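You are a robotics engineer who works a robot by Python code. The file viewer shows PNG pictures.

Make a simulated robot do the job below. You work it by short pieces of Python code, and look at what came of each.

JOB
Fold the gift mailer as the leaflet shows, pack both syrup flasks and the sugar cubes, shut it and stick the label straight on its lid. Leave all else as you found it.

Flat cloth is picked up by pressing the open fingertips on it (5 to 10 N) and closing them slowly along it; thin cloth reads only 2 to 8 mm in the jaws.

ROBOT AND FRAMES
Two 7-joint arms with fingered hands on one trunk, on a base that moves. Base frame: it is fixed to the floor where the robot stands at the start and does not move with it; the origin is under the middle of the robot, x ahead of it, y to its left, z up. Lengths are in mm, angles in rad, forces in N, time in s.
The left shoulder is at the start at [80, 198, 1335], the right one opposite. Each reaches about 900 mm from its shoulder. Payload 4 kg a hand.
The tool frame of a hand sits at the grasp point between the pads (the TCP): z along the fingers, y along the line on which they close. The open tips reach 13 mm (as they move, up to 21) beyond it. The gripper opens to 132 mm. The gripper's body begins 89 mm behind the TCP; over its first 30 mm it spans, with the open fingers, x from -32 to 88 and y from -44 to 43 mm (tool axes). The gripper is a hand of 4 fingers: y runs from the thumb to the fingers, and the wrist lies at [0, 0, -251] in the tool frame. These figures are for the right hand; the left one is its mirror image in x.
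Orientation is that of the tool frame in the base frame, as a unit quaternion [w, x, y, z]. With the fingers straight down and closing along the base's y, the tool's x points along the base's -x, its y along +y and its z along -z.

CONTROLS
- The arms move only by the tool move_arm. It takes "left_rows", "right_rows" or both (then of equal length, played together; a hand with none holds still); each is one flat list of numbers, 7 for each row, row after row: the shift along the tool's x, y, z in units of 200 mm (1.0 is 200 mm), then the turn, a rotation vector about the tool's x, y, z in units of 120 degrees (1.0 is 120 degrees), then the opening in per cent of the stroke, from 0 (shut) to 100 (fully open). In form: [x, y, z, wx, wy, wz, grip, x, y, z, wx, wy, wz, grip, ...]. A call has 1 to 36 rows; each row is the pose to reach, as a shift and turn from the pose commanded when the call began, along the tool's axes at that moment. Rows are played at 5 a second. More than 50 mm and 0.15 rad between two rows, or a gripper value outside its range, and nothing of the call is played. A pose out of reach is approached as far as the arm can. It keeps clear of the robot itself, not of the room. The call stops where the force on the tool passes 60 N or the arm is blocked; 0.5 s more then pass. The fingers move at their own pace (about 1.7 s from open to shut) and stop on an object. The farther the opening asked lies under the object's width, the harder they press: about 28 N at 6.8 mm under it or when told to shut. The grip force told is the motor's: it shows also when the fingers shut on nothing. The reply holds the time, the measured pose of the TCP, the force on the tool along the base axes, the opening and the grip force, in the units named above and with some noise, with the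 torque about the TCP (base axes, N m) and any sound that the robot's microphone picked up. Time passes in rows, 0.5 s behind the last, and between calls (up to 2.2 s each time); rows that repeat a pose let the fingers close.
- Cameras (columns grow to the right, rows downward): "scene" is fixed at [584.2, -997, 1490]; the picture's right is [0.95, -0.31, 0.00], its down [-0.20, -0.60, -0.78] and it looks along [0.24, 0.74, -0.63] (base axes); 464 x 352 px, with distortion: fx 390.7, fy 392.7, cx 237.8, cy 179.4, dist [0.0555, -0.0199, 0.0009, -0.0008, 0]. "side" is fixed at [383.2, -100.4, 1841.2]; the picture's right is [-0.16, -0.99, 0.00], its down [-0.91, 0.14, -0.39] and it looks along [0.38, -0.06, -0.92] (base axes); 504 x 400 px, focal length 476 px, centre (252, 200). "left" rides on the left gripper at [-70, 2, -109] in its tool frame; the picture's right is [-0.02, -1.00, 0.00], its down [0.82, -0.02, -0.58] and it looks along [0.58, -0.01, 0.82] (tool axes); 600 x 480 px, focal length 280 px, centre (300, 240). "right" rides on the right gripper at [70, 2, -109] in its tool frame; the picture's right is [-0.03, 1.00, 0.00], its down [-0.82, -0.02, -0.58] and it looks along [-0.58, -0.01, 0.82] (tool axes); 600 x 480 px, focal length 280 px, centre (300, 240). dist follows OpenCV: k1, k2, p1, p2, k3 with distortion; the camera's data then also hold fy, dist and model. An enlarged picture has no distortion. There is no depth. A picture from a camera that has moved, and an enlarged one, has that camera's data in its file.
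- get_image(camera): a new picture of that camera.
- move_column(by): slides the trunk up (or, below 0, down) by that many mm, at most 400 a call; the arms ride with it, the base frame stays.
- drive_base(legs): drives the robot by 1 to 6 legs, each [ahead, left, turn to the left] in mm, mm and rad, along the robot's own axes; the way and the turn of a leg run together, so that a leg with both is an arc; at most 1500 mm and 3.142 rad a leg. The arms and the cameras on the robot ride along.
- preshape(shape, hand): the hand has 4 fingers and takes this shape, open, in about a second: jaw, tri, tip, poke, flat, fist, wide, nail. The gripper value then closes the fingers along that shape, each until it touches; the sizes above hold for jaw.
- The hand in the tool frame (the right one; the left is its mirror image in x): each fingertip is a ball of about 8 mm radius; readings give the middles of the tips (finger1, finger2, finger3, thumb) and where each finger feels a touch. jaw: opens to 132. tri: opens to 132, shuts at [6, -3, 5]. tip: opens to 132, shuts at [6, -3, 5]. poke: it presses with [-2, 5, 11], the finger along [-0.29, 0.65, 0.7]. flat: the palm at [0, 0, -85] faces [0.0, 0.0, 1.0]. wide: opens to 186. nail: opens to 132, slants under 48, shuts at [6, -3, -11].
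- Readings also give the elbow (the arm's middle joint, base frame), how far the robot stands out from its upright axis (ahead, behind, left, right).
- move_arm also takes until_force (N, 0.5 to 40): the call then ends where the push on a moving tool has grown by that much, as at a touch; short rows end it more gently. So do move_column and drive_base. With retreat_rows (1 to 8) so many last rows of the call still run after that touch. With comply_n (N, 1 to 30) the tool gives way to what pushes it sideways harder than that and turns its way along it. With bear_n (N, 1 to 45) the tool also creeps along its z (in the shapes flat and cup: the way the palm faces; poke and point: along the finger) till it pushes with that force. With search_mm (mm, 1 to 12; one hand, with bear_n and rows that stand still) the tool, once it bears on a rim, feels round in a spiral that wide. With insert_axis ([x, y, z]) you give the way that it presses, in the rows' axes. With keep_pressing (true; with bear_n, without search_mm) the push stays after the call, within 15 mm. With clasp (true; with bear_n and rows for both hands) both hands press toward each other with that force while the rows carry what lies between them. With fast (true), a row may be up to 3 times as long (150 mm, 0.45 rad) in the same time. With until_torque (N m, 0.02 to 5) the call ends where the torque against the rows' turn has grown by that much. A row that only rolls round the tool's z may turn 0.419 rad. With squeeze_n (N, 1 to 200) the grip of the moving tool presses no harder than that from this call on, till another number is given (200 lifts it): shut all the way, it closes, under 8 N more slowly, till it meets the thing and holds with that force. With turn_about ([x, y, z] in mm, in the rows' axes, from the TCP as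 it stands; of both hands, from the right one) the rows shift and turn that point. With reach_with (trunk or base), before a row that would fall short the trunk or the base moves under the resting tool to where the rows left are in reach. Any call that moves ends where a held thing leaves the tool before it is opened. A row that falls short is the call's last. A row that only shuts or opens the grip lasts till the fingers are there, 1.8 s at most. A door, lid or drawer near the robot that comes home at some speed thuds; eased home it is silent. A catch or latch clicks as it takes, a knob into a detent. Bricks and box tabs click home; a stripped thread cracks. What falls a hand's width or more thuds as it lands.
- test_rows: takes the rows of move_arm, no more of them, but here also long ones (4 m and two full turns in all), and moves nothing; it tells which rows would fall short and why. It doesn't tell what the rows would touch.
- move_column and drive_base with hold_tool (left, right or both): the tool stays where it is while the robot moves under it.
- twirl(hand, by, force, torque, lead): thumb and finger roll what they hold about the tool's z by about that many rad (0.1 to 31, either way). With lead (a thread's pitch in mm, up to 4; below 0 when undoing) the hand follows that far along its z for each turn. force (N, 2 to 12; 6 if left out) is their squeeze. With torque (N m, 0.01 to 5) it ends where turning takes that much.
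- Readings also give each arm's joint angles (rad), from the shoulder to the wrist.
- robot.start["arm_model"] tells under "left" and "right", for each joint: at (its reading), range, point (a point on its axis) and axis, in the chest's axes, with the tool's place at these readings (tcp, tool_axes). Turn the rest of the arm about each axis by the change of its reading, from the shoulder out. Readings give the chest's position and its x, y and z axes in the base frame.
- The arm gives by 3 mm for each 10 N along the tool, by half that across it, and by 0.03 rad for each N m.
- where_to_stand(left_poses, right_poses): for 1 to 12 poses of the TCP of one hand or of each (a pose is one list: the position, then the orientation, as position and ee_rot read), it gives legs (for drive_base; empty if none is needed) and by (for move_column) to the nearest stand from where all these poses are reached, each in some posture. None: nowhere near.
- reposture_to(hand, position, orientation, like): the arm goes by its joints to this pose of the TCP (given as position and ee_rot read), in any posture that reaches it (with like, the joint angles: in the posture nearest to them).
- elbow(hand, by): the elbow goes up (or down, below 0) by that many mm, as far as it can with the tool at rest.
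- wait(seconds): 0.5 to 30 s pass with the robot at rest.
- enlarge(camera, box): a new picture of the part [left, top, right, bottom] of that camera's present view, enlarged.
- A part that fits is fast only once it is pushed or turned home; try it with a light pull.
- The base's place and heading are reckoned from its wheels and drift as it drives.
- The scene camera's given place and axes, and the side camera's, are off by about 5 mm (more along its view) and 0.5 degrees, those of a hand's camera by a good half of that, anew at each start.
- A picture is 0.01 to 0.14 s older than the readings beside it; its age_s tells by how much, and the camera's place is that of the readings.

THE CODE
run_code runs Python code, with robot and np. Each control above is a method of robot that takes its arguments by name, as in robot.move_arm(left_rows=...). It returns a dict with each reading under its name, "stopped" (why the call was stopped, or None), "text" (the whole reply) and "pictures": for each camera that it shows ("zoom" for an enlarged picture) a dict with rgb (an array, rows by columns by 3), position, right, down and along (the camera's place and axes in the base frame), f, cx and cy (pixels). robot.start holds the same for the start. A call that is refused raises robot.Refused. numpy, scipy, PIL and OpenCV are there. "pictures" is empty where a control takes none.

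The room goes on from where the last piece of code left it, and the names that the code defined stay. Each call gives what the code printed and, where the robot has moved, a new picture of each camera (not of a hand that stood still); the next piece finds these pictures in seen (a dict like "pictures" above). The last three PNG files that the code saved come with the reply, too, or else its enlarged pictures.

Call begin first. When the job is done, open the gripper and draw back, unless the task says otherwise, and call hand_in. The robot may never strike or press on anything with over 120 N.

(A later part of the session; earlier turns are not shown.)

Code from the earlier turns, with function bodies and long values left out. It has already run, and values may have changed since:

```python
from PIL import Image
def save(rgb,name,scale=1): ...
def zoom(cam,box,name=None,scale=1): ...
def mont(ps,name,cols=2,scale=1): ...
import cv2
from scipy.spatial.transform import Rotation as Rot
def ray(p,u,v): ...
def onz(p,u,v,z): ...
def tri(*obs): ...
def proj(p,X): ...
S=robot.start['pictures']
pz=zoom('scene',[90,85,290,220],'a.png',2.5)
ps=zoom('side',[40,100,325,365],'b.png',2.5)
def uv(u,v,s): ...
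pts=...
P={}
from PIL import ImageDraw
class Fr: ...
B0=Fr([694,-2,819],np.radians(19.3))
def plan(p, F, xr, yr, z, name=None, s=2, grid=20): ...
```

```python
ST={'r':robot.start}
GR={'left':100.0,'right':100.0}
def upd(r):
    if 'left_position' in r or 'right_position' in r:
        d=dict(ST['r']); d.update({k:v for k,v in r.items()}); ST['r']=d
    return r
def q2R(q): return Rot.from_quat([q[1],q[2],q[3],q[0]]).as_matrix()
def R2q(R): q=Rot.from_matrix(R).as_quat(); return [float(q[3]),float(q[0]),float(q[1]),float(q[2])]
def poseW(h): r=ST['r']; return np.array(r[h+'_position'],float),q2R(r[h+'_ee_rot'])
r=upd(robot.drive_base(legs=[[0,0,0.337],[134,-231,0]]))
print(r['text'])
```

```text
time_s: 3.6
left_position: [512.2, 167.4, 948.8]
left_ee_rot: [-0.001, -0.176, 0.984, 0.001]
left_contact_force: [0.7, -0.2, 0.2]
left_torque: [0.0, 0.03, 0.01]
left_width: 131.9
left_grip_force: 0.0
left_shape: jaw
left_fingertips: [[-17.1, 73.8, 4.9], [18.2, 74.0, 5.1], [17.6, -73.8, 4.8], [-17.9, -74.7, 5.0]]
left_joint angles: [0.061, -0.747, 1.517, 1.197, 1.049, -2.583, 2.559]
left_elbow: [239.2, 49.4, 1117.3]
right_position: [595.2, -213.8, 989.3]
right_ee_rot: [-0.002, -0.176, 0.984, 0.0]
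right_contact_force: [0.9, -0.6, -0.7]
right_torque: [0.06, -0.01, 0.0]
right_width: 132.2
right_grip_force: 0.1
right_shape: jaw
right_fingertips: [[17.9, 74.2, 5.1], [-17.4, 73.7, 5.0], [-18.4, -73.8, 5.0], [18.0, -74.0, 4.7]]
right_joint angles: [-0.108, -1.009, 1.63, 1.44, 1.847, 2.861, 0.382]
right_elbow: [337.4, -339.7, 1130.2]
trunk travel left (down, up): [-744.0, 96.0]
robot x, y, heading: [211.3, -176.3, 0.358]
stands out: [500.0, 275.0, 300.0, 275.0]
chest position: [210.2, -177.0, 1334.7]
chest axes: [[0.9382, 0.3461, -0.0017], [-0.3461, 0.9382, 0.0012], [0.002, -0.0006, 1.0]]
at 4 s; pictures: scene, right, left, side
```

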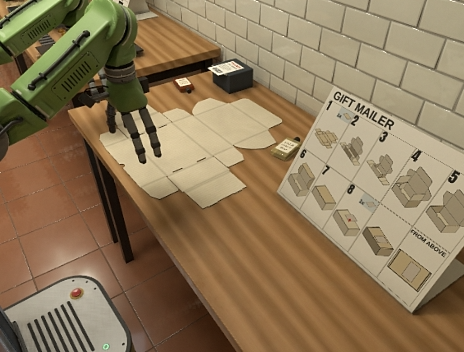

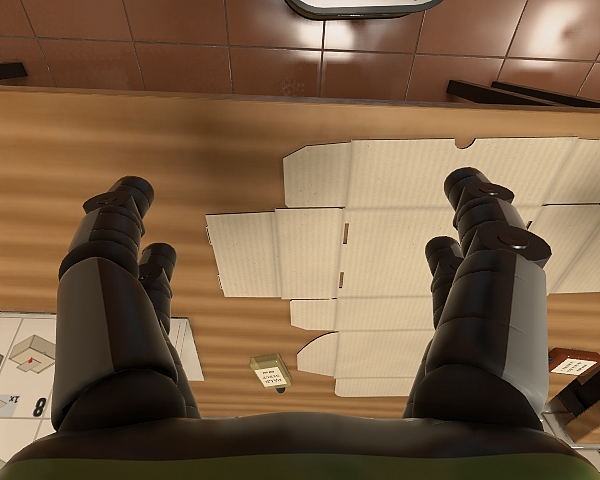

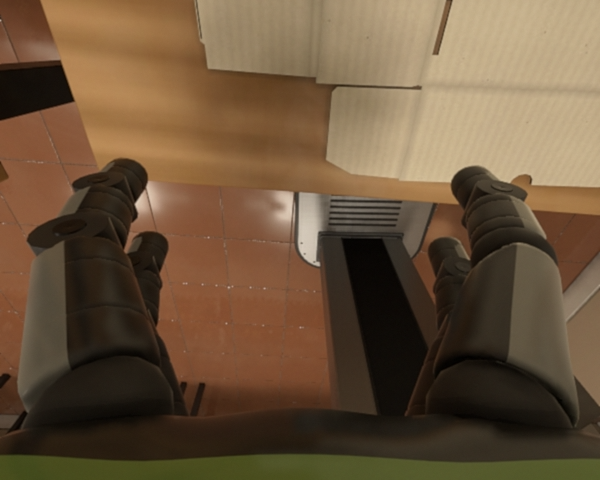

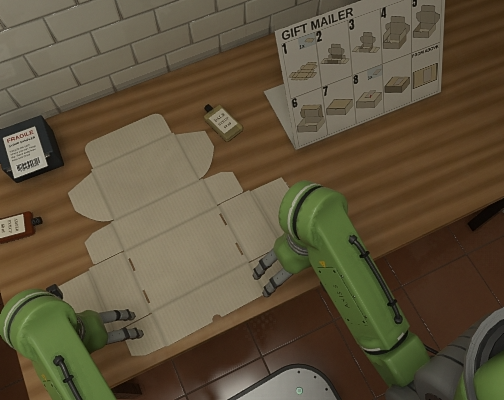

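```python
from scipy.spatial.transform import Slerp
T=B0
def nrm(v): v=np.array(v,float); return v/np.linalg.norm(v)
def ori(z,y):
    z=nrm(z); y=np.array(y,float); y=nrm(y-z*(y@z)); return np.stack([np.cross(y,z),y,z],1)
def orx(z,x):
    z=nrm(z); x=np.array(x,float); x=nrm(x-z*(x@z)); return np.stack([x,np.cross(z,x),z],1)
def rot(ax,deg):
    a={'x':[1,0,0],'y':[0,1,0],'z':[0,0,1]}[ax] if isinstance(ax,str) else nrm(ax)
    return Rot.from_rotvec(np.array(a,float)*np.radians(deg)).as_matrix()
DOWN=ori([0,0,-1],[0,1,0])
def pose(h):
    p,R=poseW(h); return T.l(p),T.R.T@R
def rows_for(h,wps,start=None):
    p0,R0=start or pose(h); out=[]
    for p,R,g in wps:
        out+=list(R0.T@(np.array(p)-p0)/200)+list(Rot.from_matrix(R0.T@R).as_rotvec()/np.radians(120))+[float(np.clip(g,0,100))]
    return [float(x) for x in out]
def interp(starts,wps,step,rstep):
    # wps: dict hand -> list of (p,R,g) equal length
    hs=list(wps); cur={h:starts[h] for h in hs}; out={h:[] for h in hs}
    for k in range(len(wps[hs[0]])):
        n=1; tg={}
        for h in hs:
            w=wps[h][k]; p=cur[h][0] if w[0] is None else np.array(w[0],float)
            R=cur[h][1] if len(w)<2 or w[1] is None else w[1]; g=cur[h][2] if len(w)<3 or w[2] is None else w[2]
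            tg[h]=(p,R,g)
            n=max(n,int(np.ceil(np.linalg.norm(p-cur[h][0])/step-1e-6)),int(np.ceil(Rot.from_matrix(cur[h][1].T@R).magnitude()/rstep-1e-6)))
        for h in hs:
            p,R,g=tg[h]; rv=Rot.from_matrix(cur[h][1].T@R).as_rotvec()
            for i in range(1,n+1):
                t=i/n; out[h].append((cur[h][0]+(p-cur[h][0])*t,cur[h][1]@Rot.from_rotvec(rv*t).as_matrix(),cur[h][2]+(g-cur[h][2])*t))
            cur[h]=tg[h]
    return out
def show(h=None):
    r=ST['r']
    for k in ([h] if h else ['left','right']):
        p,R=pose(k)
        print(k[0].upper(),p,'z',np.round(R[:,2],2).tolist(),'y',np.round(R[:,1],2).tolist(),'F',T.R.T@np.array(r[k+'_contact_force']),'w',r[k+'_width'],'gf',r[k+'_grip_force'],'q',np.round(r[k+'_joint angles'],2).tolist())
KNOWN=set(robot.start.keys())
def extra(r):
    ex={k:v for k,v in r.items() if k not in KNOWN}
    if ex: print('  extra:',ex)
    if r.get('stopped'): print('  STOPPED:',r['stopped'])
    lines=[l for l in r['text'].split('\n') if l.split(':')[0] not in KNOWN and l.split(':')[0] not in ex]
    if lines: print('  txt:',lines)
def go(left=None,right=None,step=40,rstep=0.13,quiet=False,**kw):
    wps={}
    for h,w in (('left',left),('right',right)):
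        if w is not None: wps[h]=[w] if isinstance(w,tuple) else list(w)
    if len(wps)==2:
        n=max(len(v) for v in wps.values())
        for h in wps: wps[h]+= [(None,)]*(n-len(wps[h]))
    path=interp({h:(*pose(h),GR[h]) for h in wps},wps,step,rstep)
    n=len(next(iter(path.values()))); nc=int(np.ceil(n/36)); per=int(np.ceil(n/nc)); i=0
    while i<n:
        a={h+'_rows':rows_for(h,path[h][i:i+per]) for h in path}
        r=upd(robot.move_arm(**a,**kw)); extra(r)
        for h in path: GR[h]=path[h][min(n,i+per)-1][2]
        i+=per
        if r['stopped']: break
    if not quiet:
        for h in path: show(h)
    return r
def test(left=None,right=None):
    a={}
    for h,w in (('left',left),('right',right)):
        if w is not None:
            w=[w] if isinstance(w,tuple) else w
            a[h+'_rows']=rows_for(h,[(x[0],x[1],GR[h]) for x in w])
    r=robot.test_rows(**a); print(r['text']); return r
# arm model
AM=robot.start['arm_model']
def fk(h,q,full=False):
    m=AM[h]; R=np.eye(3); t=np.zeros(3); pts=[];axs=[]
    for i in range(7):
        a=np.array(m['axis'][i]);p=np.array(m['point'][i])
        pts.append(R@p+t); axs.append(R@a)
        Ri=Rot.from_rotvec(nrm(a)*(q[i]-m['at'][i])).as_matrix()
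        t=R@(p-Ri@p)+t; R=R@Ri
    P_=R@np.array(m['tcp'])+t; Rt=R@np.array(m['tool_axes']).T
    return (P_,Rt,np.array(pts),np.array(axs)) if full else (P_,Rt)
def chest():
    r=ST['r']; return T.l(r['chest position']),T.R.T@np.array(r['chest axes']).T
for h in ('left','right'):
    c,Rc=chest(); p,R=fk(h,ST['r'][h+'_joint angles']); print(h,c+Rc@p,pose(h)[0],np.round(Rc@R-pose(h)[1],3).max())
print(chest())
Rl=orx([0.55,-0.25,-0.8],[0,0,1])
test(right=[((100,-300,330),rot('z',180)@DOWN)])
test(right=[((200,-300,330),rot('y',-60)@DOWN)])
```

```text
left [-116.1  219.4  130.3] [-115.6  220.   129.8] 0.001
right [-163.6 -167.1  170.8] [-163.3 -167.2  170.3] 0.004
(array([-514.5,   -5.3,  515.7]), array([[ 1., -0.,  0.],
       [ 0.,  1., -0.],
       [-0.,  0.,  1.]]))
right hand would fall short: row 1 (row 1: joint 3, 6 at its end (1 is at the shoulder); short by 321.0 mm and 2.985 rad; another posture of the arm reaches the last pose; with reach_with the robot looks for a place from which the rows are in reach)
right fingertips at the last pose, as now bent (base frame): [[926.0, -315.0, 1146.0], [892.0, -327.0, 1146.0], [843.0, -188.0, 1146.0], [877.0, -176.0, 1146.0]]
every row is in reach
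right fingertips at the last pose, as now bent (base frame): [[950.0, -150.0, 1133.0], [967.0, -144.0, 1164.0], [1016.0, -284.0, 1164.0], [999.0, -290.0, 1133.0]]
at 4 s; pictures: scene, side
```

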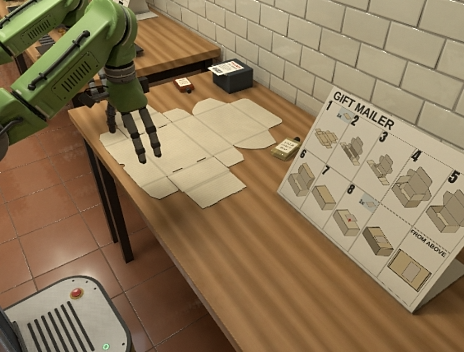

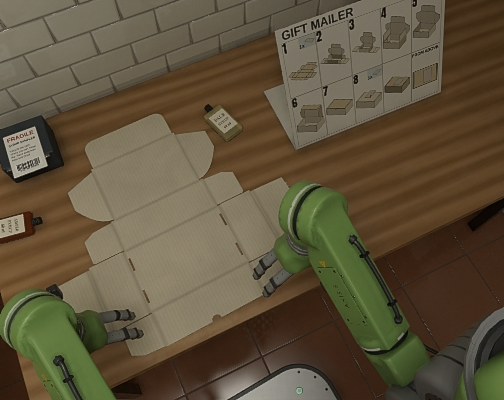

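```python
print(T.l(tri((S['scene'],334,86),(S['side'],275,29))[0]))
Rr=orx([0.8,-0.25,-0.5],[0,1,0.1])
Rl=rot('y',-35)@rot('z',-179)@DOWN
test(right=[((0,-200,300),rot('y',-40)@DOWN),((300,-220,280),Rr)])
test(left=[((-100,220,250),rot('z',-90)@DOWN),((60,260,280),Rl)])
test(left=[((-100,220,250),rot('z',90)@DOWN),((60,260,280),Rl)])
```

```text
[ 267.7 -362.4  258.6]
right hand would fall short: row 2 (row 2: joint 7 at its end (1 is at the shoulder); short by 7.0 mm and 0.035 rad; another posture of the arm reaches the last pose; with reach_with the robot looks for a place from which the rows are in reach)
right fingertips at the last pose, as now bent (base frame): [[1088.0, -86.0, 1161.0], [1090.0, -121.0, 1163.0], [1015.0, -134.0, 1036.0], [1013.0, -98.0, 1034.0]]
left hand would fall short: row 1, 2 (row 1: joint 3, 6 at its end (1 is at the shoulder); short by 69.0 mm and 0.908 rad; another posture of the arm reaches the last pose; with reach_with the robot looks for a place from which the rows are in reach)
left fingertips at the last pose, as now bent (base frame): [[677.0, 190.0, 1086.0], [704.0, 200.0, 1107.0], [653.0, 339.0, 1105.0], [626.0, 329.0, 1085.0]]
left hand would fall short: row 1, 2 (row 1: joint 3, 7 at its end (1 is at the shoulder); short by 91.0 mm and 1.169 rad; another posture of the arm reaches the last pose; with reach_with the robot looks for a place from which the rows are in reach)
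left fingertips at the last pose, as now bent (base frame): [[677.0, 190.0, 1086.0], [704.0, 200.0, 1107.0], [653.0, 339.0, 1105.0], [626.0, 329.0, 1085.0]]
at 4 s; pictures: scene, side
```

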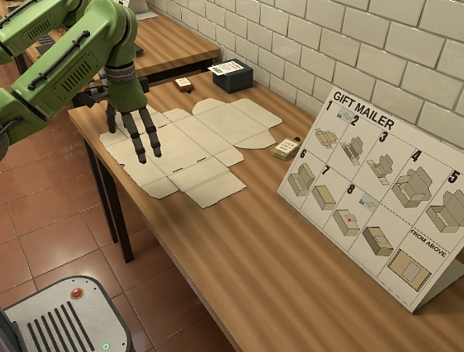

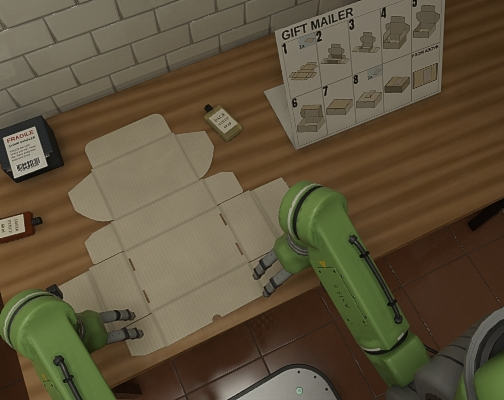

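```python
from scipy.optimize import least_squares
def Rv(a,t):
    K=np.array([[0,-a[2],a[1]],[a[2],0,-a[0]],[-a[1],a[0],0]]); return np.eye(3)+np.sin(t)*K+(1-np.cos(t))*K@K
AMn={h:dict(a=[nrm(a) for a in AM[h]['axis']],p=[np.array(p) for p in AM[h]['point']],at=np.array(AM[h]['at']),lo=np.array(AM[h]['range'])[:,0],hi=np.array(AM[h]['range'])[:,1],tcp=np.array(AM[h]['tcp']),R=np.array(AM[h]['tool_axes']).T) for h in AM}
def fk(h,q,full=False):
    m=AMn[h]; R=np.eye(3); t=np.zeros(3); pts=[];axs=[]
    for i in range(7):
        a=m['a'][i];p=m['p'][i]
        pts.append(R@p+t); axs.append(R@a)
        Ri=Rv(a,q[i]-m['at'][i]); t=R@(p-Ri@p)+t; R=R@Ri
    P_=R@m['tcp']+t; Rt=R@m['R']
    return (P_,Rt,np.array(pts),np.array(axs)) if full else (P_,Rt)
def ik(h,p,R,q0,ch=None,it=60):
    c,Rc=ch or chest(); pt=Rc.T@(np.array(p,float)-c); Rt=Rc.T@R; m=AMn[h]; q=np.array(q0,float); mid=(m['lo']+m['hi'])/2; half=(m['hi']-m['lo'])/2
    for k in range(it):
        P_,Rr,pts,axs=fk(h,q,True)
        e=np.r_[(pt-P_)/300,Rot.from_matrix(Rt@Rr.T).as_rotvec()]
        J=np.r_[np.cross(axs,P_-pts).T/300,axs.T]
        Ji=J.T@np.linalg.inv(J@J.T+1e-4*np.eye(6))
        g=-((q-mid)/half)**5/half*0.3 if k<it-10 else np.zeros(7)
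        dq=Ji@e+(np.eye(7)-Ji@J)@g
        n=np.abs(dq).max()
        if n>0.4: dq*=0.4/n
        q=np.clip(q+dq,m['lo'],m['hi'])
        if n<1e-4: break
    P_,Rr=fk(h,q); err=np.linalg.norm(pt-P_)+300*Rot.from_matrix(Rt@Rr.T).magnitude()
    return q,err,float(np.minimum(q-m['lo'],m['hi']-q).min())
def iks(h,p,R,ch=None,n=24):
    m=AMn[h]; sol=[]; rng=np.random.default_rng(0)
    for k in range(n):
        q0=np.r_[0,-0.3,1.0,1.0,rng.uniform(-2.5,2.5,3)]
        q,e,mg=ik(h,p,R,q0,ch)
        if e<2 and not any(np.abs(q-s[0])[4:].max()<0.5 for s in sol): sol.append((q,mg))
    return sorted(sol,key=lambda s:-s[1])
def pik(h,p,R,ch=None):
    s=iks(h,p,R,ch); print(h,p,[(np.round(q,2).tolist(),round(m,2)) for q,m in s]); return s
def repost(h,p,R,like=None):
    kw={} if like is None else {'like':[float(x) for x in like]}
    r=upd(robot.reposture_to(hand=h,position=[float(x) for x in T.w(p)],orientation=R2q(T.R@R),**kw)); extra(r); show(h); return r
DL=rot('z',180)@DOWN
c,Rc=chest(); chU=(c+[0,0,80],Rc)
for a in (0,45,90,135,180,225,270,315):
    print(a); pik('right',(0,-100,30),rot('z',a)@DOWN,chU)
pik('left',(0,100,30),DL,chU)
pik('left',(60,260,280),Rl);pik('right',(300,-220,280),Rr);
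```

```text
0
right (0, -100, 30) [([-0.21, -0.03, 0.85, 0.67, 0.56, -1.81, -0.78], 0.64), ([-0.21, 0.24, 0.15, 1.27, 2.46, 2.04, 1.12], 0.4)]
45
right (0, -100, 30) [([-0.21, -0.03, 0.84, 0.69, 0.57, -1.81, -1.56], 0.65), ([-0.21, 0.18, 0.28, 1.18, 2.47, 2.01, 0.35], 0.39)]
90
right (0, -100, 30) [([-0.21, -0.0, 0.76, 0.77, 0.58, -1.85, -2.33], 0.68), ([-0.21, 0.06, 0.59, 0.94, 2.52, 1.92, -0.39], 0.34)]
135
right (0, -100, 30) [([-0.21, 0.01, 0.72, 0.81, 2.54, 1.87, -1.15], 0.32)]
180
right (0, -100, 30) [([-0.21, -0.04, 0.88, 0.64, 0.56, -1.79, 2.36], 0.61), ([-0.21, -0.0, 0.77, 0.76, 2.55, 1.85, -1.93], 0.31)]
225
right (0, -100, 30) [([-0.21, -0.0, 0.77, 0.77, 0.58, -1.85, 1.6], 0.73), ([-0.21, -0.03, 0.87, 0.65, 2.58, 1.8, -2.69], 0.28)]
270
right (0, -100, 30) [([-0.21, -0.03, 0.86, 0.66, 0.56, -1.8, 0.79], 0.63), ([-0.21, 0.2, 0.24, 1.2, 2.47, 2.02, 2.7], 0.3)]
315
right (0, -100, 30) [([-0.21, -0.03, 0.86, 0.67, 0.56, -1.8, 0.01], 0.63), ([-0.21, 0.08, 0.51, 1.0, 2.51, 1.95, 1.95], 0.36)]
left (0, 100, 30) [([-0.23, -0.0, 0.83, 0.67, 0.57, -1.8, -0.8], 0.63), ([-0.23, 0.26, 0.14, 1.25, 2.47, 2.02, 1.11], 0.39)]
left (60, 260, 280) [([0.17, -0.08, 0.98, 1.56, 2.37, 2.35, 0.59], 0.49), ([0.17, -0.21, 1.21, 1.39, 0.9, -2.22, -0.89], 0.45)]
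right (300, -220, 280) [([-0.07, 0.37, 0.85, 0.72, -0.1, -1.14, 0.68], 0.68), ([-0.07, 0.32, 1.06, 0.46, 2.43, 1.05, -3.0], 0.0)]
at 4 s; pictures: none, as the robot has not moved
```

```python
r=upd(robot.move_column(by=70)); extra(r)
s=pik('left',(60,260,280),Rl); 
repost('left',(60,260,280),Rl,like=[0.17,-0.21,1.21,1.39,0.9,-2.22,-0.89])
repost('right',(60,-200,300),rot('y',-40)@DOWN,like=[0,-0.21,1.21,1.39,0.9,-2.22,-0.89])
go(right=((290,-220,290),Rr));
```

```text
left (60, 260, 280) [([0.16, -0.31, 1.12, 1.4, 0.74, -1.96, -1.05], 0.54), ([0.16, -0.06, 0.68, 1.72, 2.49, 2.16, 0.71], 0.37)]
L [ 61.3 260.  279.4] z [0.58, 0.0, -0.82] y [0.02, -1.0, 0.01] F [0.7 0.7 0.8] w 131.9 gf 0.0 q [0.16, -0.23, 0.95, 1.52, 0.77, -2.01, -1.02]
R [  58.6 -200.6  300.7] z [0.64, -0.0, -0.77] y [0.0, 1.0, -0.0] F [-0.1 -0.7 -0.8] w 132.3 gf 0.2 q [0.02, -0.48, 1.29, 1.43, 0.6, -1.88, -0.97]
  extra: {"right joints allow a turn about the tool's z of": [2.269, -3.665]}
R [ 289.3 -220.6  291.5] z [0.82, -0.25, -0.51] y [0.51, -0.08, 0.86] F [0.3 0.5 0.2] w 132.3 gf 0.1 q [-0.06, 0.29, 0.79, 0.8, -0.13, -1.07, 0.68]
at 19 s; pictures: scene, right, left, side
```

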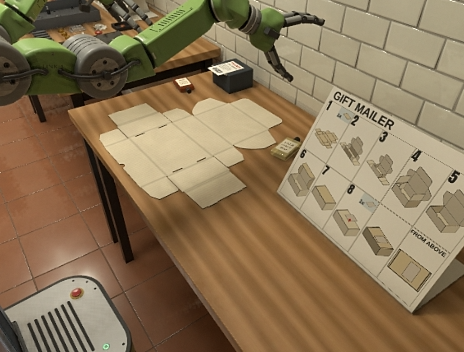

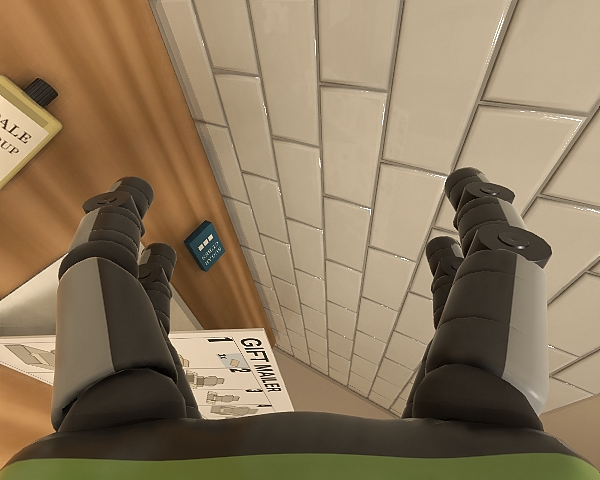

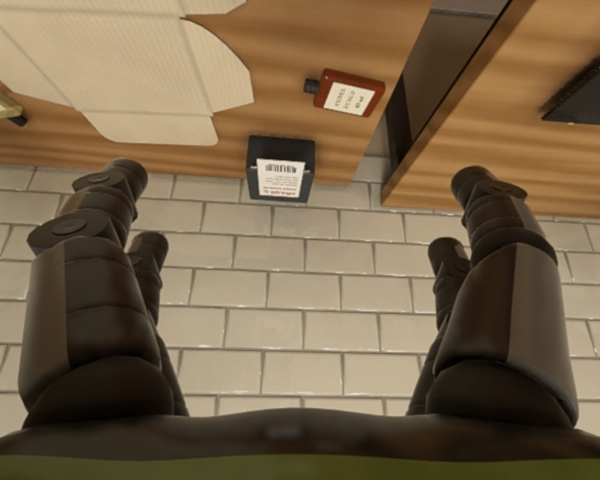

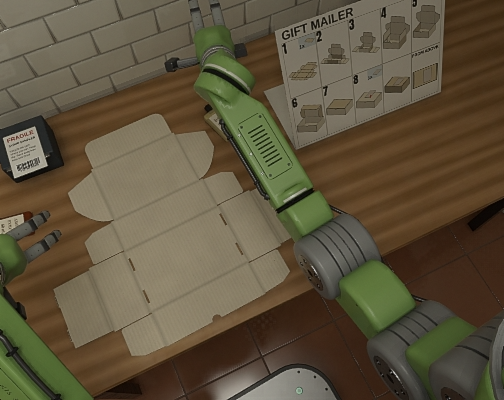

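```python
pS=zoom('right',[150,195,260,295],'a.png')
plan(seen['right'],T,[150,520],[-900,-150],0,'b.png',s=1.5,grid=50)
sug_view=seen['right']
mont([zoom('scene',[255,5,335,90]),zoom('side',[0,195,80,275])],'c.png',2,1.3)
```

```text
at 19 s; pictures: a.png, b.png, c.png
```

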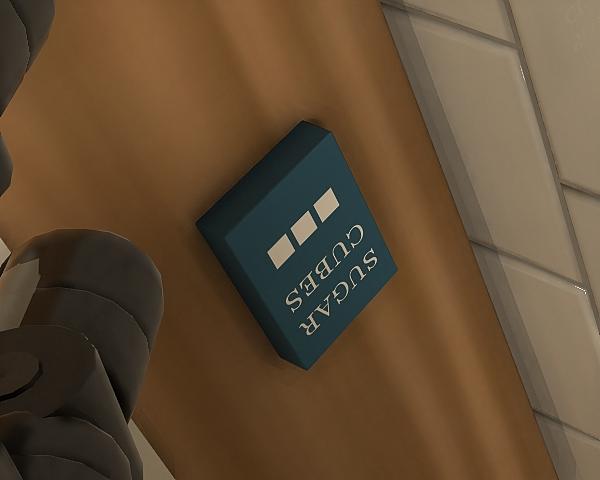

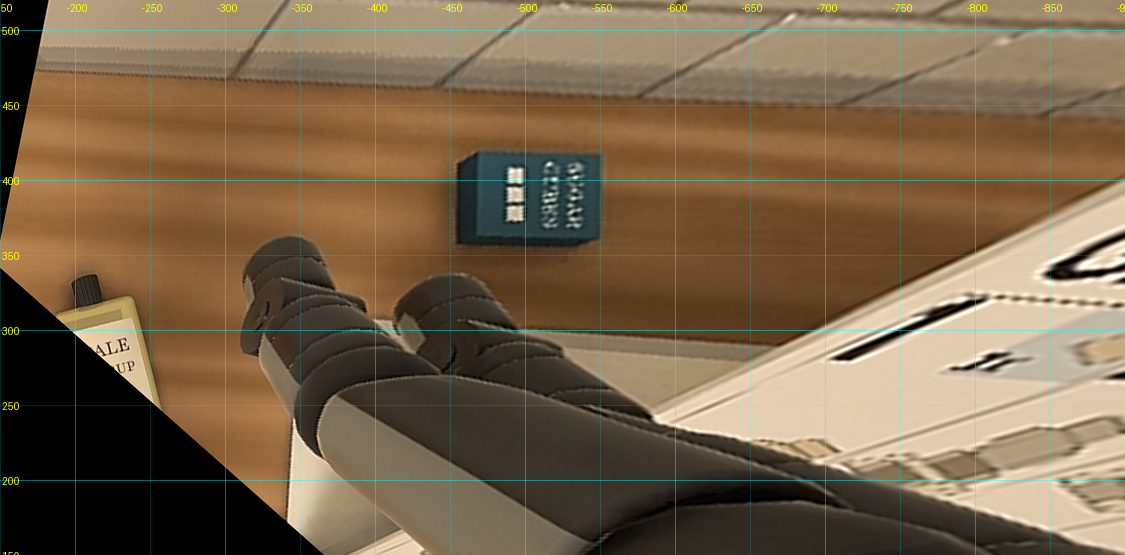

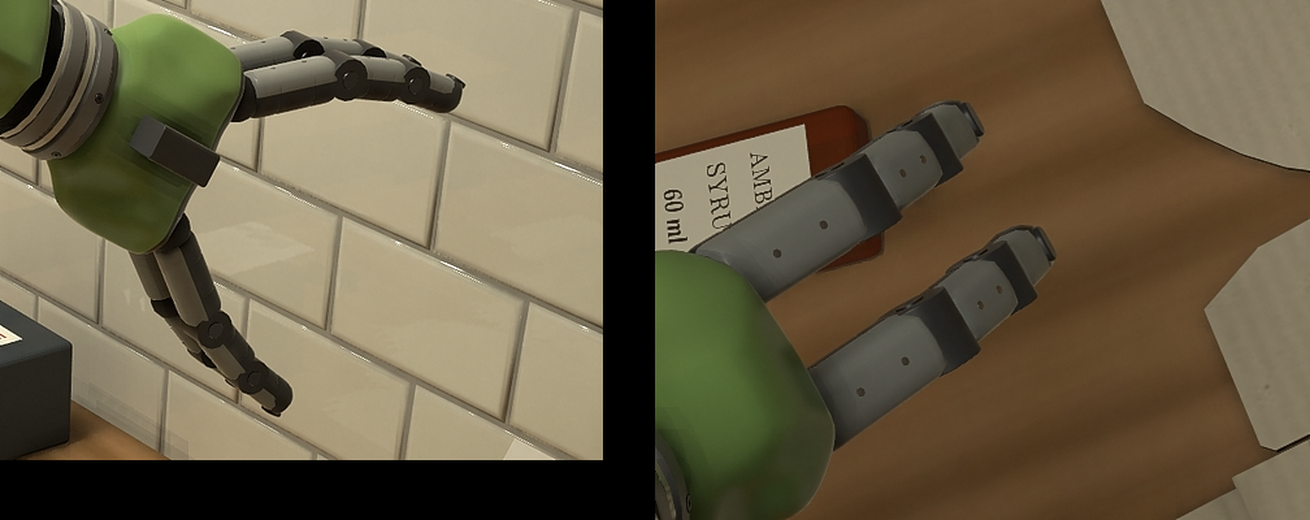

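```python
go(right=[((60,-220,330),rot('y',-40)@DOWN),((-120,-450,260),rot('z',-45)@DOWN)])
def shape(h,s):
    r=upd(robot.preshape(shape=s,hand=h)); extra(r); GR[h]=100.0; return r
def grip(h,g,n=2,**kw):
    r=upd(robot.move_arm(**{h+'_rows':[0,0,0,0,0,0,float(g)]*n},**kw)); GR[h]=float(g); extra(r); return r
def zat(cam,X,half,name=None,scale=1):
    p=S[cam] if cam in('scene','side') else robot.get_image(camera=cam)['pictures'][cam]
    c=proj(p,T.w(X))[0]; d=np.linalg.norm(T.w(X)-p['position']); hw=half*p['f']/d
    H,W=p['rgb'].shape[:2]; hh=hw*H/W
    c[0]=np.clip(c[0],hw,W-hw); c[1]=np.clip(c[1],hh,H-hh)
    return zoom(cam,[max(0,c[0]-hw),max(0,c[1]-hh),min(W,c[0]+hw),min(H,c[1]+hh)],name,scale)
ims=[]
for sh,g in (('jaw',0),('nail',100),('nail',36),('nail',20),('nail',0),('poke',None),('flat',None),('tip',0),('fist',None)):
    r=shape('right',sh)
    if g is not None: r=grip('right',g)
    print(sh,g,r['right_width'],r['right_fingertips'])
    ims.append(zat('scene',np.array([-120,-450,300]),110))
mont(ims,'a.png',3,1)
```

```text
extra: {"right joints allow a turn about the tool's z of": [3.142, -2.793]}
R [-116.7 -448.4  258.1] z [-0.0, -0.0, -1.0] y [0.71, 0.7, -0.0] F [0.  0.7 0.3] w 132.3 gf 0.2 q [0.68, -0.35, 1.68, 0.72, 1.26, -2.82, -0.19]
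  extra: {'left_mean force': [0.05, -0.14, -0.13], 'right_mean force': [-0.02, -0.08, -0.04], "right joints allow a turn about the tool's z of": [3.142, -2.793]}
jaw 0 0.1 [[18.2, 5.5, 4.8], [-18.4, 5.2, 5.3], [-17.4, -6.1, 5.5], [17.7, -3.4, 3.7]]
  extra: {'left_mean force': [0.02, 0.45, -0.1], 'right_mean force': [0.12, 0.37, -0.58], "right joints allow a turn about the tool's z of": [3.142, -2.793]}
nail 100 131.6 [[17.2, 73.8, 5.3], [-18.3, 73.7, 4.5], [-17.5, -74.1, 5.4], [17.9, -75.1, 5.0]]
  extra: {'left_mean force': [0.11, -0.16, -0.12], 'right_mean force': [-0.08, 0.09, 0.06], "right joints allow a turn about the tool's z of": [3.142, -2.793]}
nail 36 48.2 [[17.7, 32.1, -11.2], [-18.5, 30.5, -11.3], [-17.1, -31.3, -10.0], [17.8, -32.0, -11.6]]
  extra: {'left_mean force': [0.03, -0.01, 0.03], 'right_mean force': [-0.12, 0.13, 0.08], "right joints allow a turn about the tool's z of": [3.142, -2.793]}
nail 20 24.8 [[17.6, 20.9, -11.1], [-18.5, 21.5, -11.1], [-18.0, -20.5, -10.8], [17.9, -20.7, -11.0]]
  extra: {'left_mean force': [-0.06, 0.12, -0.09], 'right_mean force': [-0.03, -0.02, -0.09], "right joints allow a turn about the tool's z of": [3.142, -2.793]}
nail 0 0.1 [[17.7, 3.9, -11.9], [-18.0, 4.3, -10.7], [-18.2, -5.1, -10.7], [17.8, -6.5, -11.4]]
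poke None 0.1 [[18.4, 9.1, -28.7], [-17.9, 9.3, -28.8], [-18.4, -10.6, -30.1], [0.6, 2.6, 4.8]]
flat None 0.1 [[18.4, 17.9, 14.5], [-17.9, 9.8, 13.6], [-17.8, -11.8, 15.0], [8.5, 21.8, 1.8]]
  extra: {'left_mean force': [-0.08, 0.11, -0.07], 'right_mean force': [0.01, -0.02, 0.12], "right joints allow a turn about the tool's z of": [3.142, -2.793]}
tip 0 0.1 [[17.7, 3.6, 5.1], [-18.6, 3.9, 4.2], [-17.8, -4.7, 4.8], [18.3, -5.6, 4.4]]
fist None 0.1 [[18.7, 1.2, 9.3], [-18.2, 4.9, 7.2], [-18.4, -3.9, 8.4], [18.5, -4.8, 3.0]]
at 56 s; pictures: scene, right, side, a.png
```

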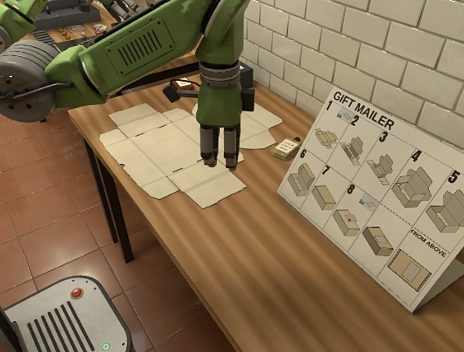

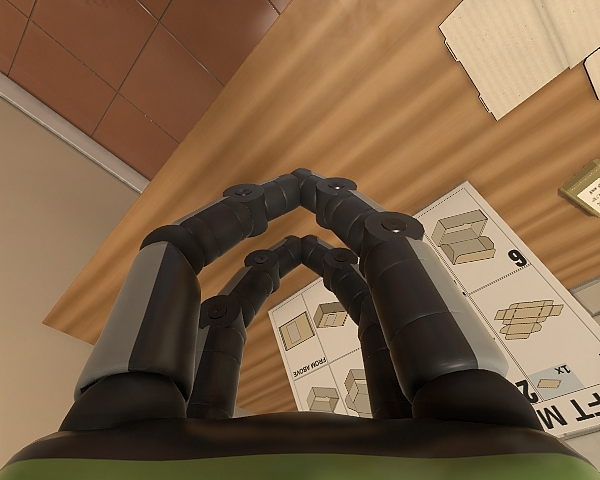

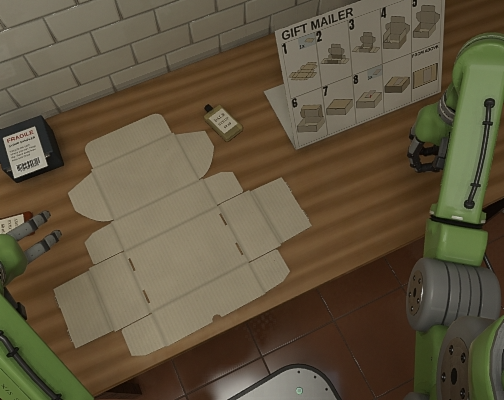

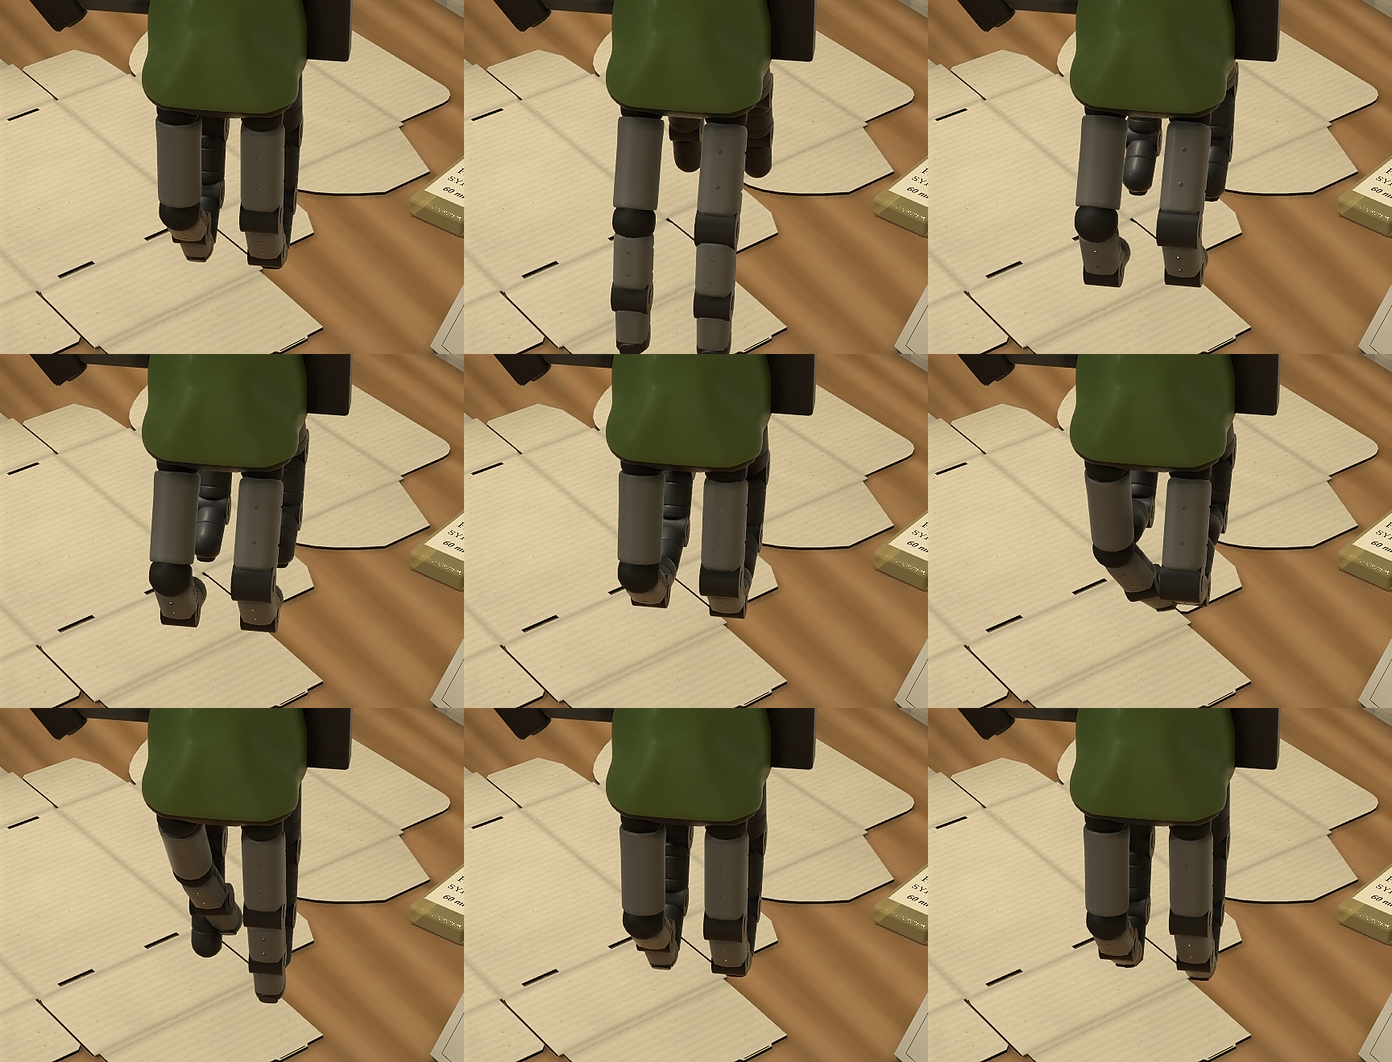

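```python
shape('right','jaw')
go(right=[((-120,-450,400),rot('z',55)@rot('y',-10)@DOWN)])
p,R=pose('right')
ims=[]
for sh,g in (('jaw',100),('jaw',50),('jaw',15),('jaw',0),('nail',50),('nail',36),('nail',0),('poke',None),('wide',100)):
    if ST['r']['right_shape']!=sh: r=shape('right',sh)
    if g is not None: r=grip('right',g,3)
    print(sh,g,r['right_width'],r['right_fingertips'])
    ims.append(zat('scene',p-R[:,2]*45,115))
mont(ims,'a.png',3,1)
```

```text
extra: {'right hand out of reach, approached as far as the arm can': 'row 1 (row 1: joint 3, 6 at its end (1 is at the shoulder); short by 7.0 mm and 0.07 rad)', "right joints allow a turn about the tool's z of": [3.142, -2.793]}
R [-115.4 -447.5  261.7] z [0.01, 0.0, -1.0] y [0.66, 0.75, 0.01] F [0.6 1.  0.3] w 131.7 gf 0.0 q [0.69, -0.35, 1.68, 0.73, 1.28, -2.83, -0.25]
  extra: {'left_mean force': [0.1, 0.21, 0.04], 'right_mean force': [-0.17, -0.1, 0.14], "right joints allow a turn about the tool's z of": [3.142, -2.793]}
jaw 100 131.6 [[17.9, 74.0, 5.7], [-17.3, 74.0, 5.1], [-19.2, -74.3, 5.2], [18.5, -74.1, 5.3]]
  extra: {'left_mean force': [0.02, 0.02, 0.2], 'right_mean force': [-0.23, 0.03, -0.04], "right joints allow a turn about the tool's z of": [3.142, -2.793]}
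jaw 50 65.8 [[17.8, 40.9, 5.1], [-18.0, 41.1, 5.1], [-18.4, -41.1, 4.4], [17.7, -41.4, 4.7]]
  extra: {'left_mean force': [-0.06, -0.25, 0.17], 'right_mean force': [-0.02, -0.01, -0.05], "right joints allow a turn about the tool's z of": [3.142, -2.793]}
jaw 15 18.9 [[17.4, 18.1, 5.2], [-18.1, 17.5, 5.8], [-18.5, -17.4, 5.1], [17.9, -18.1, 6.3]]
  extra: {'left_mean force': [0.02, 0.06, -0.1], 'right_mean force': [0.1, -0.09, 0.05], "right joints allow a turn about the tool's z of": [3.142, -2.793]}
jaw 0 0.1 [[17.2, 6.0, 5.6], [-18.0, 3.8, 4.8], [-17.2, -5.2, 4.6], [18.0, -3.0, 4.3]]
  extra: {'left_mean force': [-0.09, -0.03, -0.06], 'right_mean force': [-0.03, 0.12, -0.03], "right joints allow a turn about the tool's z of": [3.142, -2.793]}
nail 50 66.1 [[17.0, 40.0, 0.8], [-18.1, 40.9, 2.0], [-18.0, -39.9, 1.1], [18.5, -42.3, 0.8]]
  extra: {'left_mean force': [0.14, 0.03, -0.06], 'right_mean force': [0.02, 0.36, 0.17], "right joints allow a turn about the tool's z of": [3.142, -2.793]}
nail 36 48.6 [[18.5, 31.3, -10.6], [-18.1, 31.5, -10.7], [-18.8, -30.7, -10.4], [18.3, -32.2, -10.8]]
  extra: {'left_mean force': [0.09, 0.12, 0.04], 'right_mean force': [0.04, -0.19, -0.03], "right joints allow a turn about the tool's z of": [3.142, -2.793]}
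nail 0 0.0 [[17.6, 3.5, -10.7], [-17.6, 4.8, -11.1], [-17.8, -5.6, -10.5], [17.5, -6.1, -12.5]]
poke None 0.0 [[17.3, 9.9, -32.1], [-17.7, 9.8, -30.8], [-18.3, -11.0, -30.2], [2.4, 3.9, 5.2]]
  extra: {'left_mean force': [0.17, 0.22, 0.28], 'right_mean force': [-0.13, 0.19, -0.12], "right joints allow a turn about the tool's z of": [3.142, -2.793]}
wide 100 184.5 [[18.1, 102.3, -12.1], [-18.1, 101.9, -11.8], [-17.5, -100.1, -10.7], [18.1, -101.5, -14.3]]
at 75 s; pictures: scene, right, side, a.png
```

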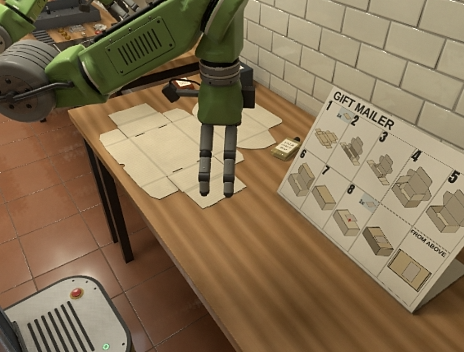

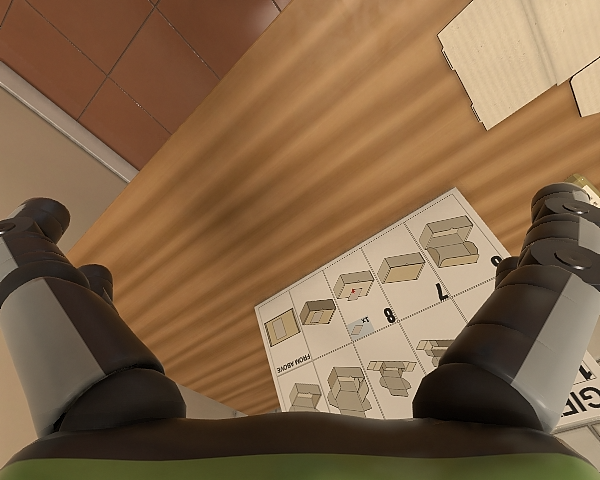

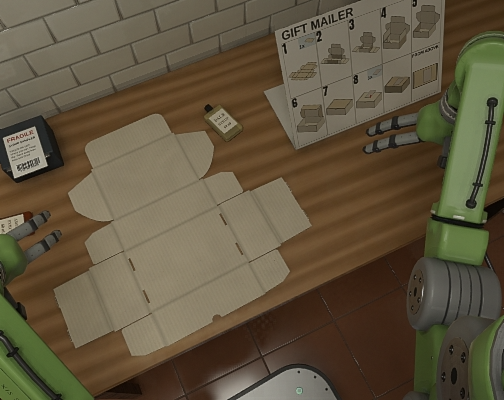

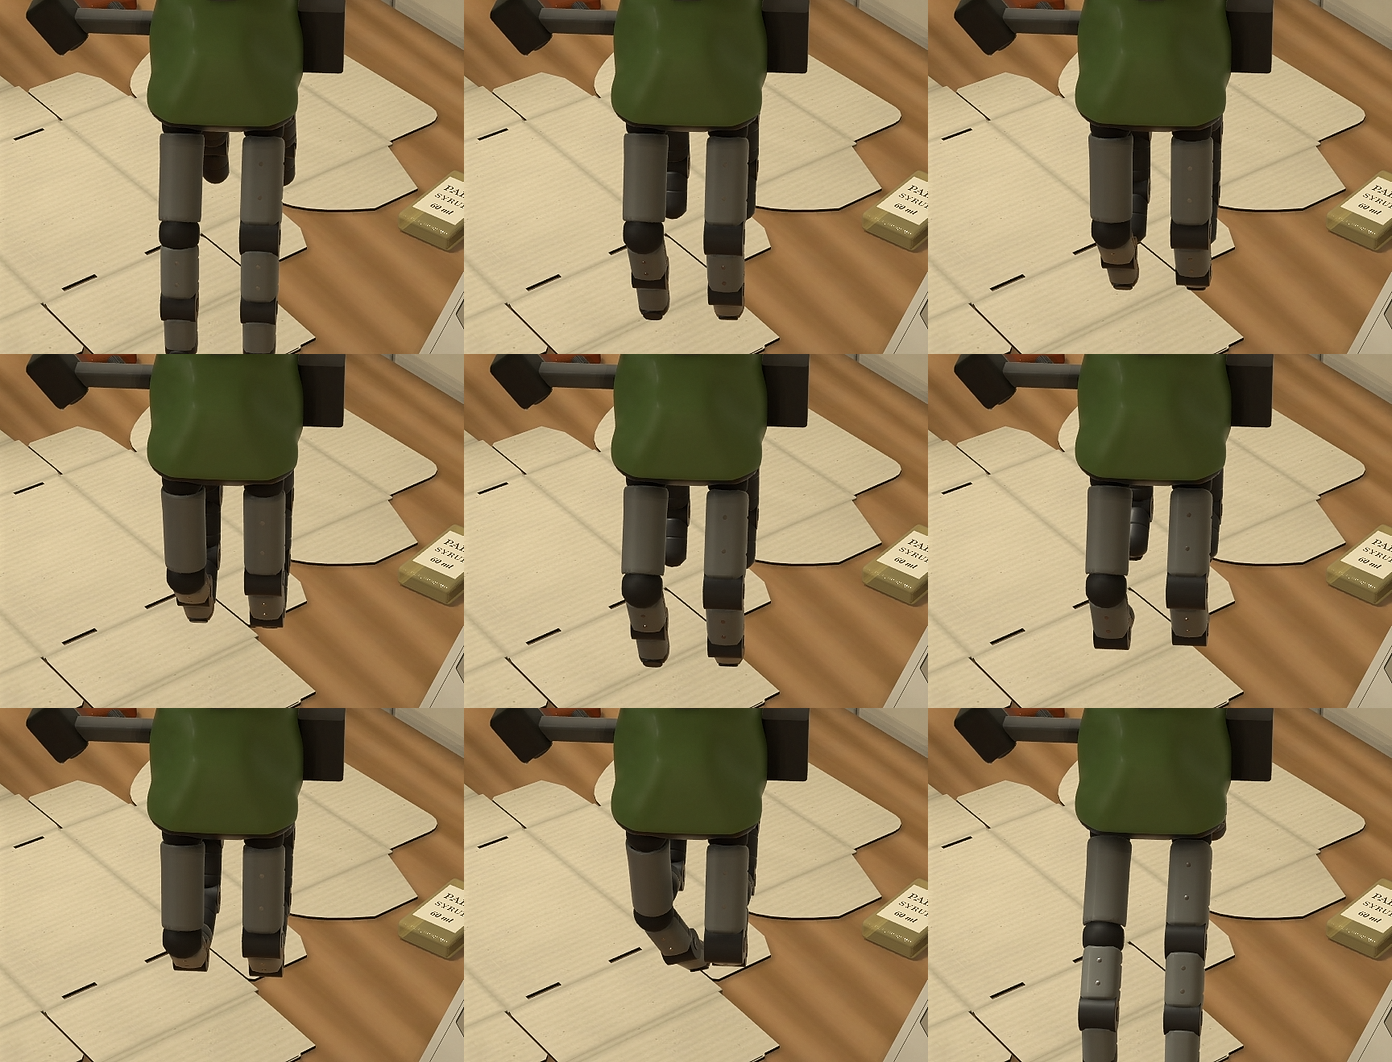

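```python
def extra(r):
    ex={k:v for k,v in r.items() if k not in KNOWN and 'joints allow' not in k and 'mean force' not in k}
    if ex: print('  extra:',ex)
    if r.get('stopped'): print('  STOPPED:',r['stopped'])
    lines=[l for l in r['text'].split('\n') if l.split(':')[0] not in r]
    if lines: print('  txt:',lines)
def short(r): return any('out of reach' in k for k in r)
def upd(r):
    if 'left_position' in r or 'right_position' in r: ST['r']=r
    return r
def go(left=None,right=None,step=40,rstep=0.13,quiet=False,**kw):
    wps={}
    for h,w in (('left',left),('right',right)):
        if w is not None: wps[h]=[w] if isinstance(w,tuple) else list(w)
    if len(wps)==2:
        n=max(len(v) for v in wps.values())
        for h in wps: wps[h]+= [(None,)]*(n-len(wps[h]))
    path=interp({h:(*pose(h),GR[h]) for h in wps},wps,step,rstep)
    n=len(next(iter(path.values()))); nc=int(np.ceil(n/36)); per=int(np.ceil(n/nc)); i=0
    while i<n:
        a={h+'_rows':rows_for(h,path[h][i:i+per]) for h in path}
        r=upd(robot.move_arm(**a,**kw)); extra(r)
        for h in path: GR[h]=path[h][min(n,i+per)-1][2]
        i+=per
        if r['stopped'] or short(r): break
    if not quiet or short(r):
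        for h in path: show(h)
    if short(r): raise RuntimeError('short')
    return r
shape('right','jaw')
go(right=[((-120,-450,230),rot('z',-45)@DOWN),((-120,-450,230),rot('z',55)@DOWN)])
p,R=pose('right')
ims=[]
for sh,g in (('jaw',100),('jaw',50),('jaw',15),('jaw',0),('nail',50),('nail',36),('nail',0),('poke',None),('wide',100)):
    if ST['r']['right_shape']!=sh: r=shape('right',sh)
    if g is not None: r=grip('right',g,3)
    ims.append(zat('scene',p-R[:,2]*45,115))
mont(ims,'a.png',3,1)
```

```text
R [-122.5 -453.   228.4] z [-0.0, 0.0, -1.0] y [-0.82, 0.58, 0.0] F [ 0.7 -0.4 -0.3] w 131.0 gf 0.0 q [0.7, -0.32, 1.44, 0.93, 1.27, -2.83, -1.95]
at 97 s; pictures: scene, right, side, a.png
```

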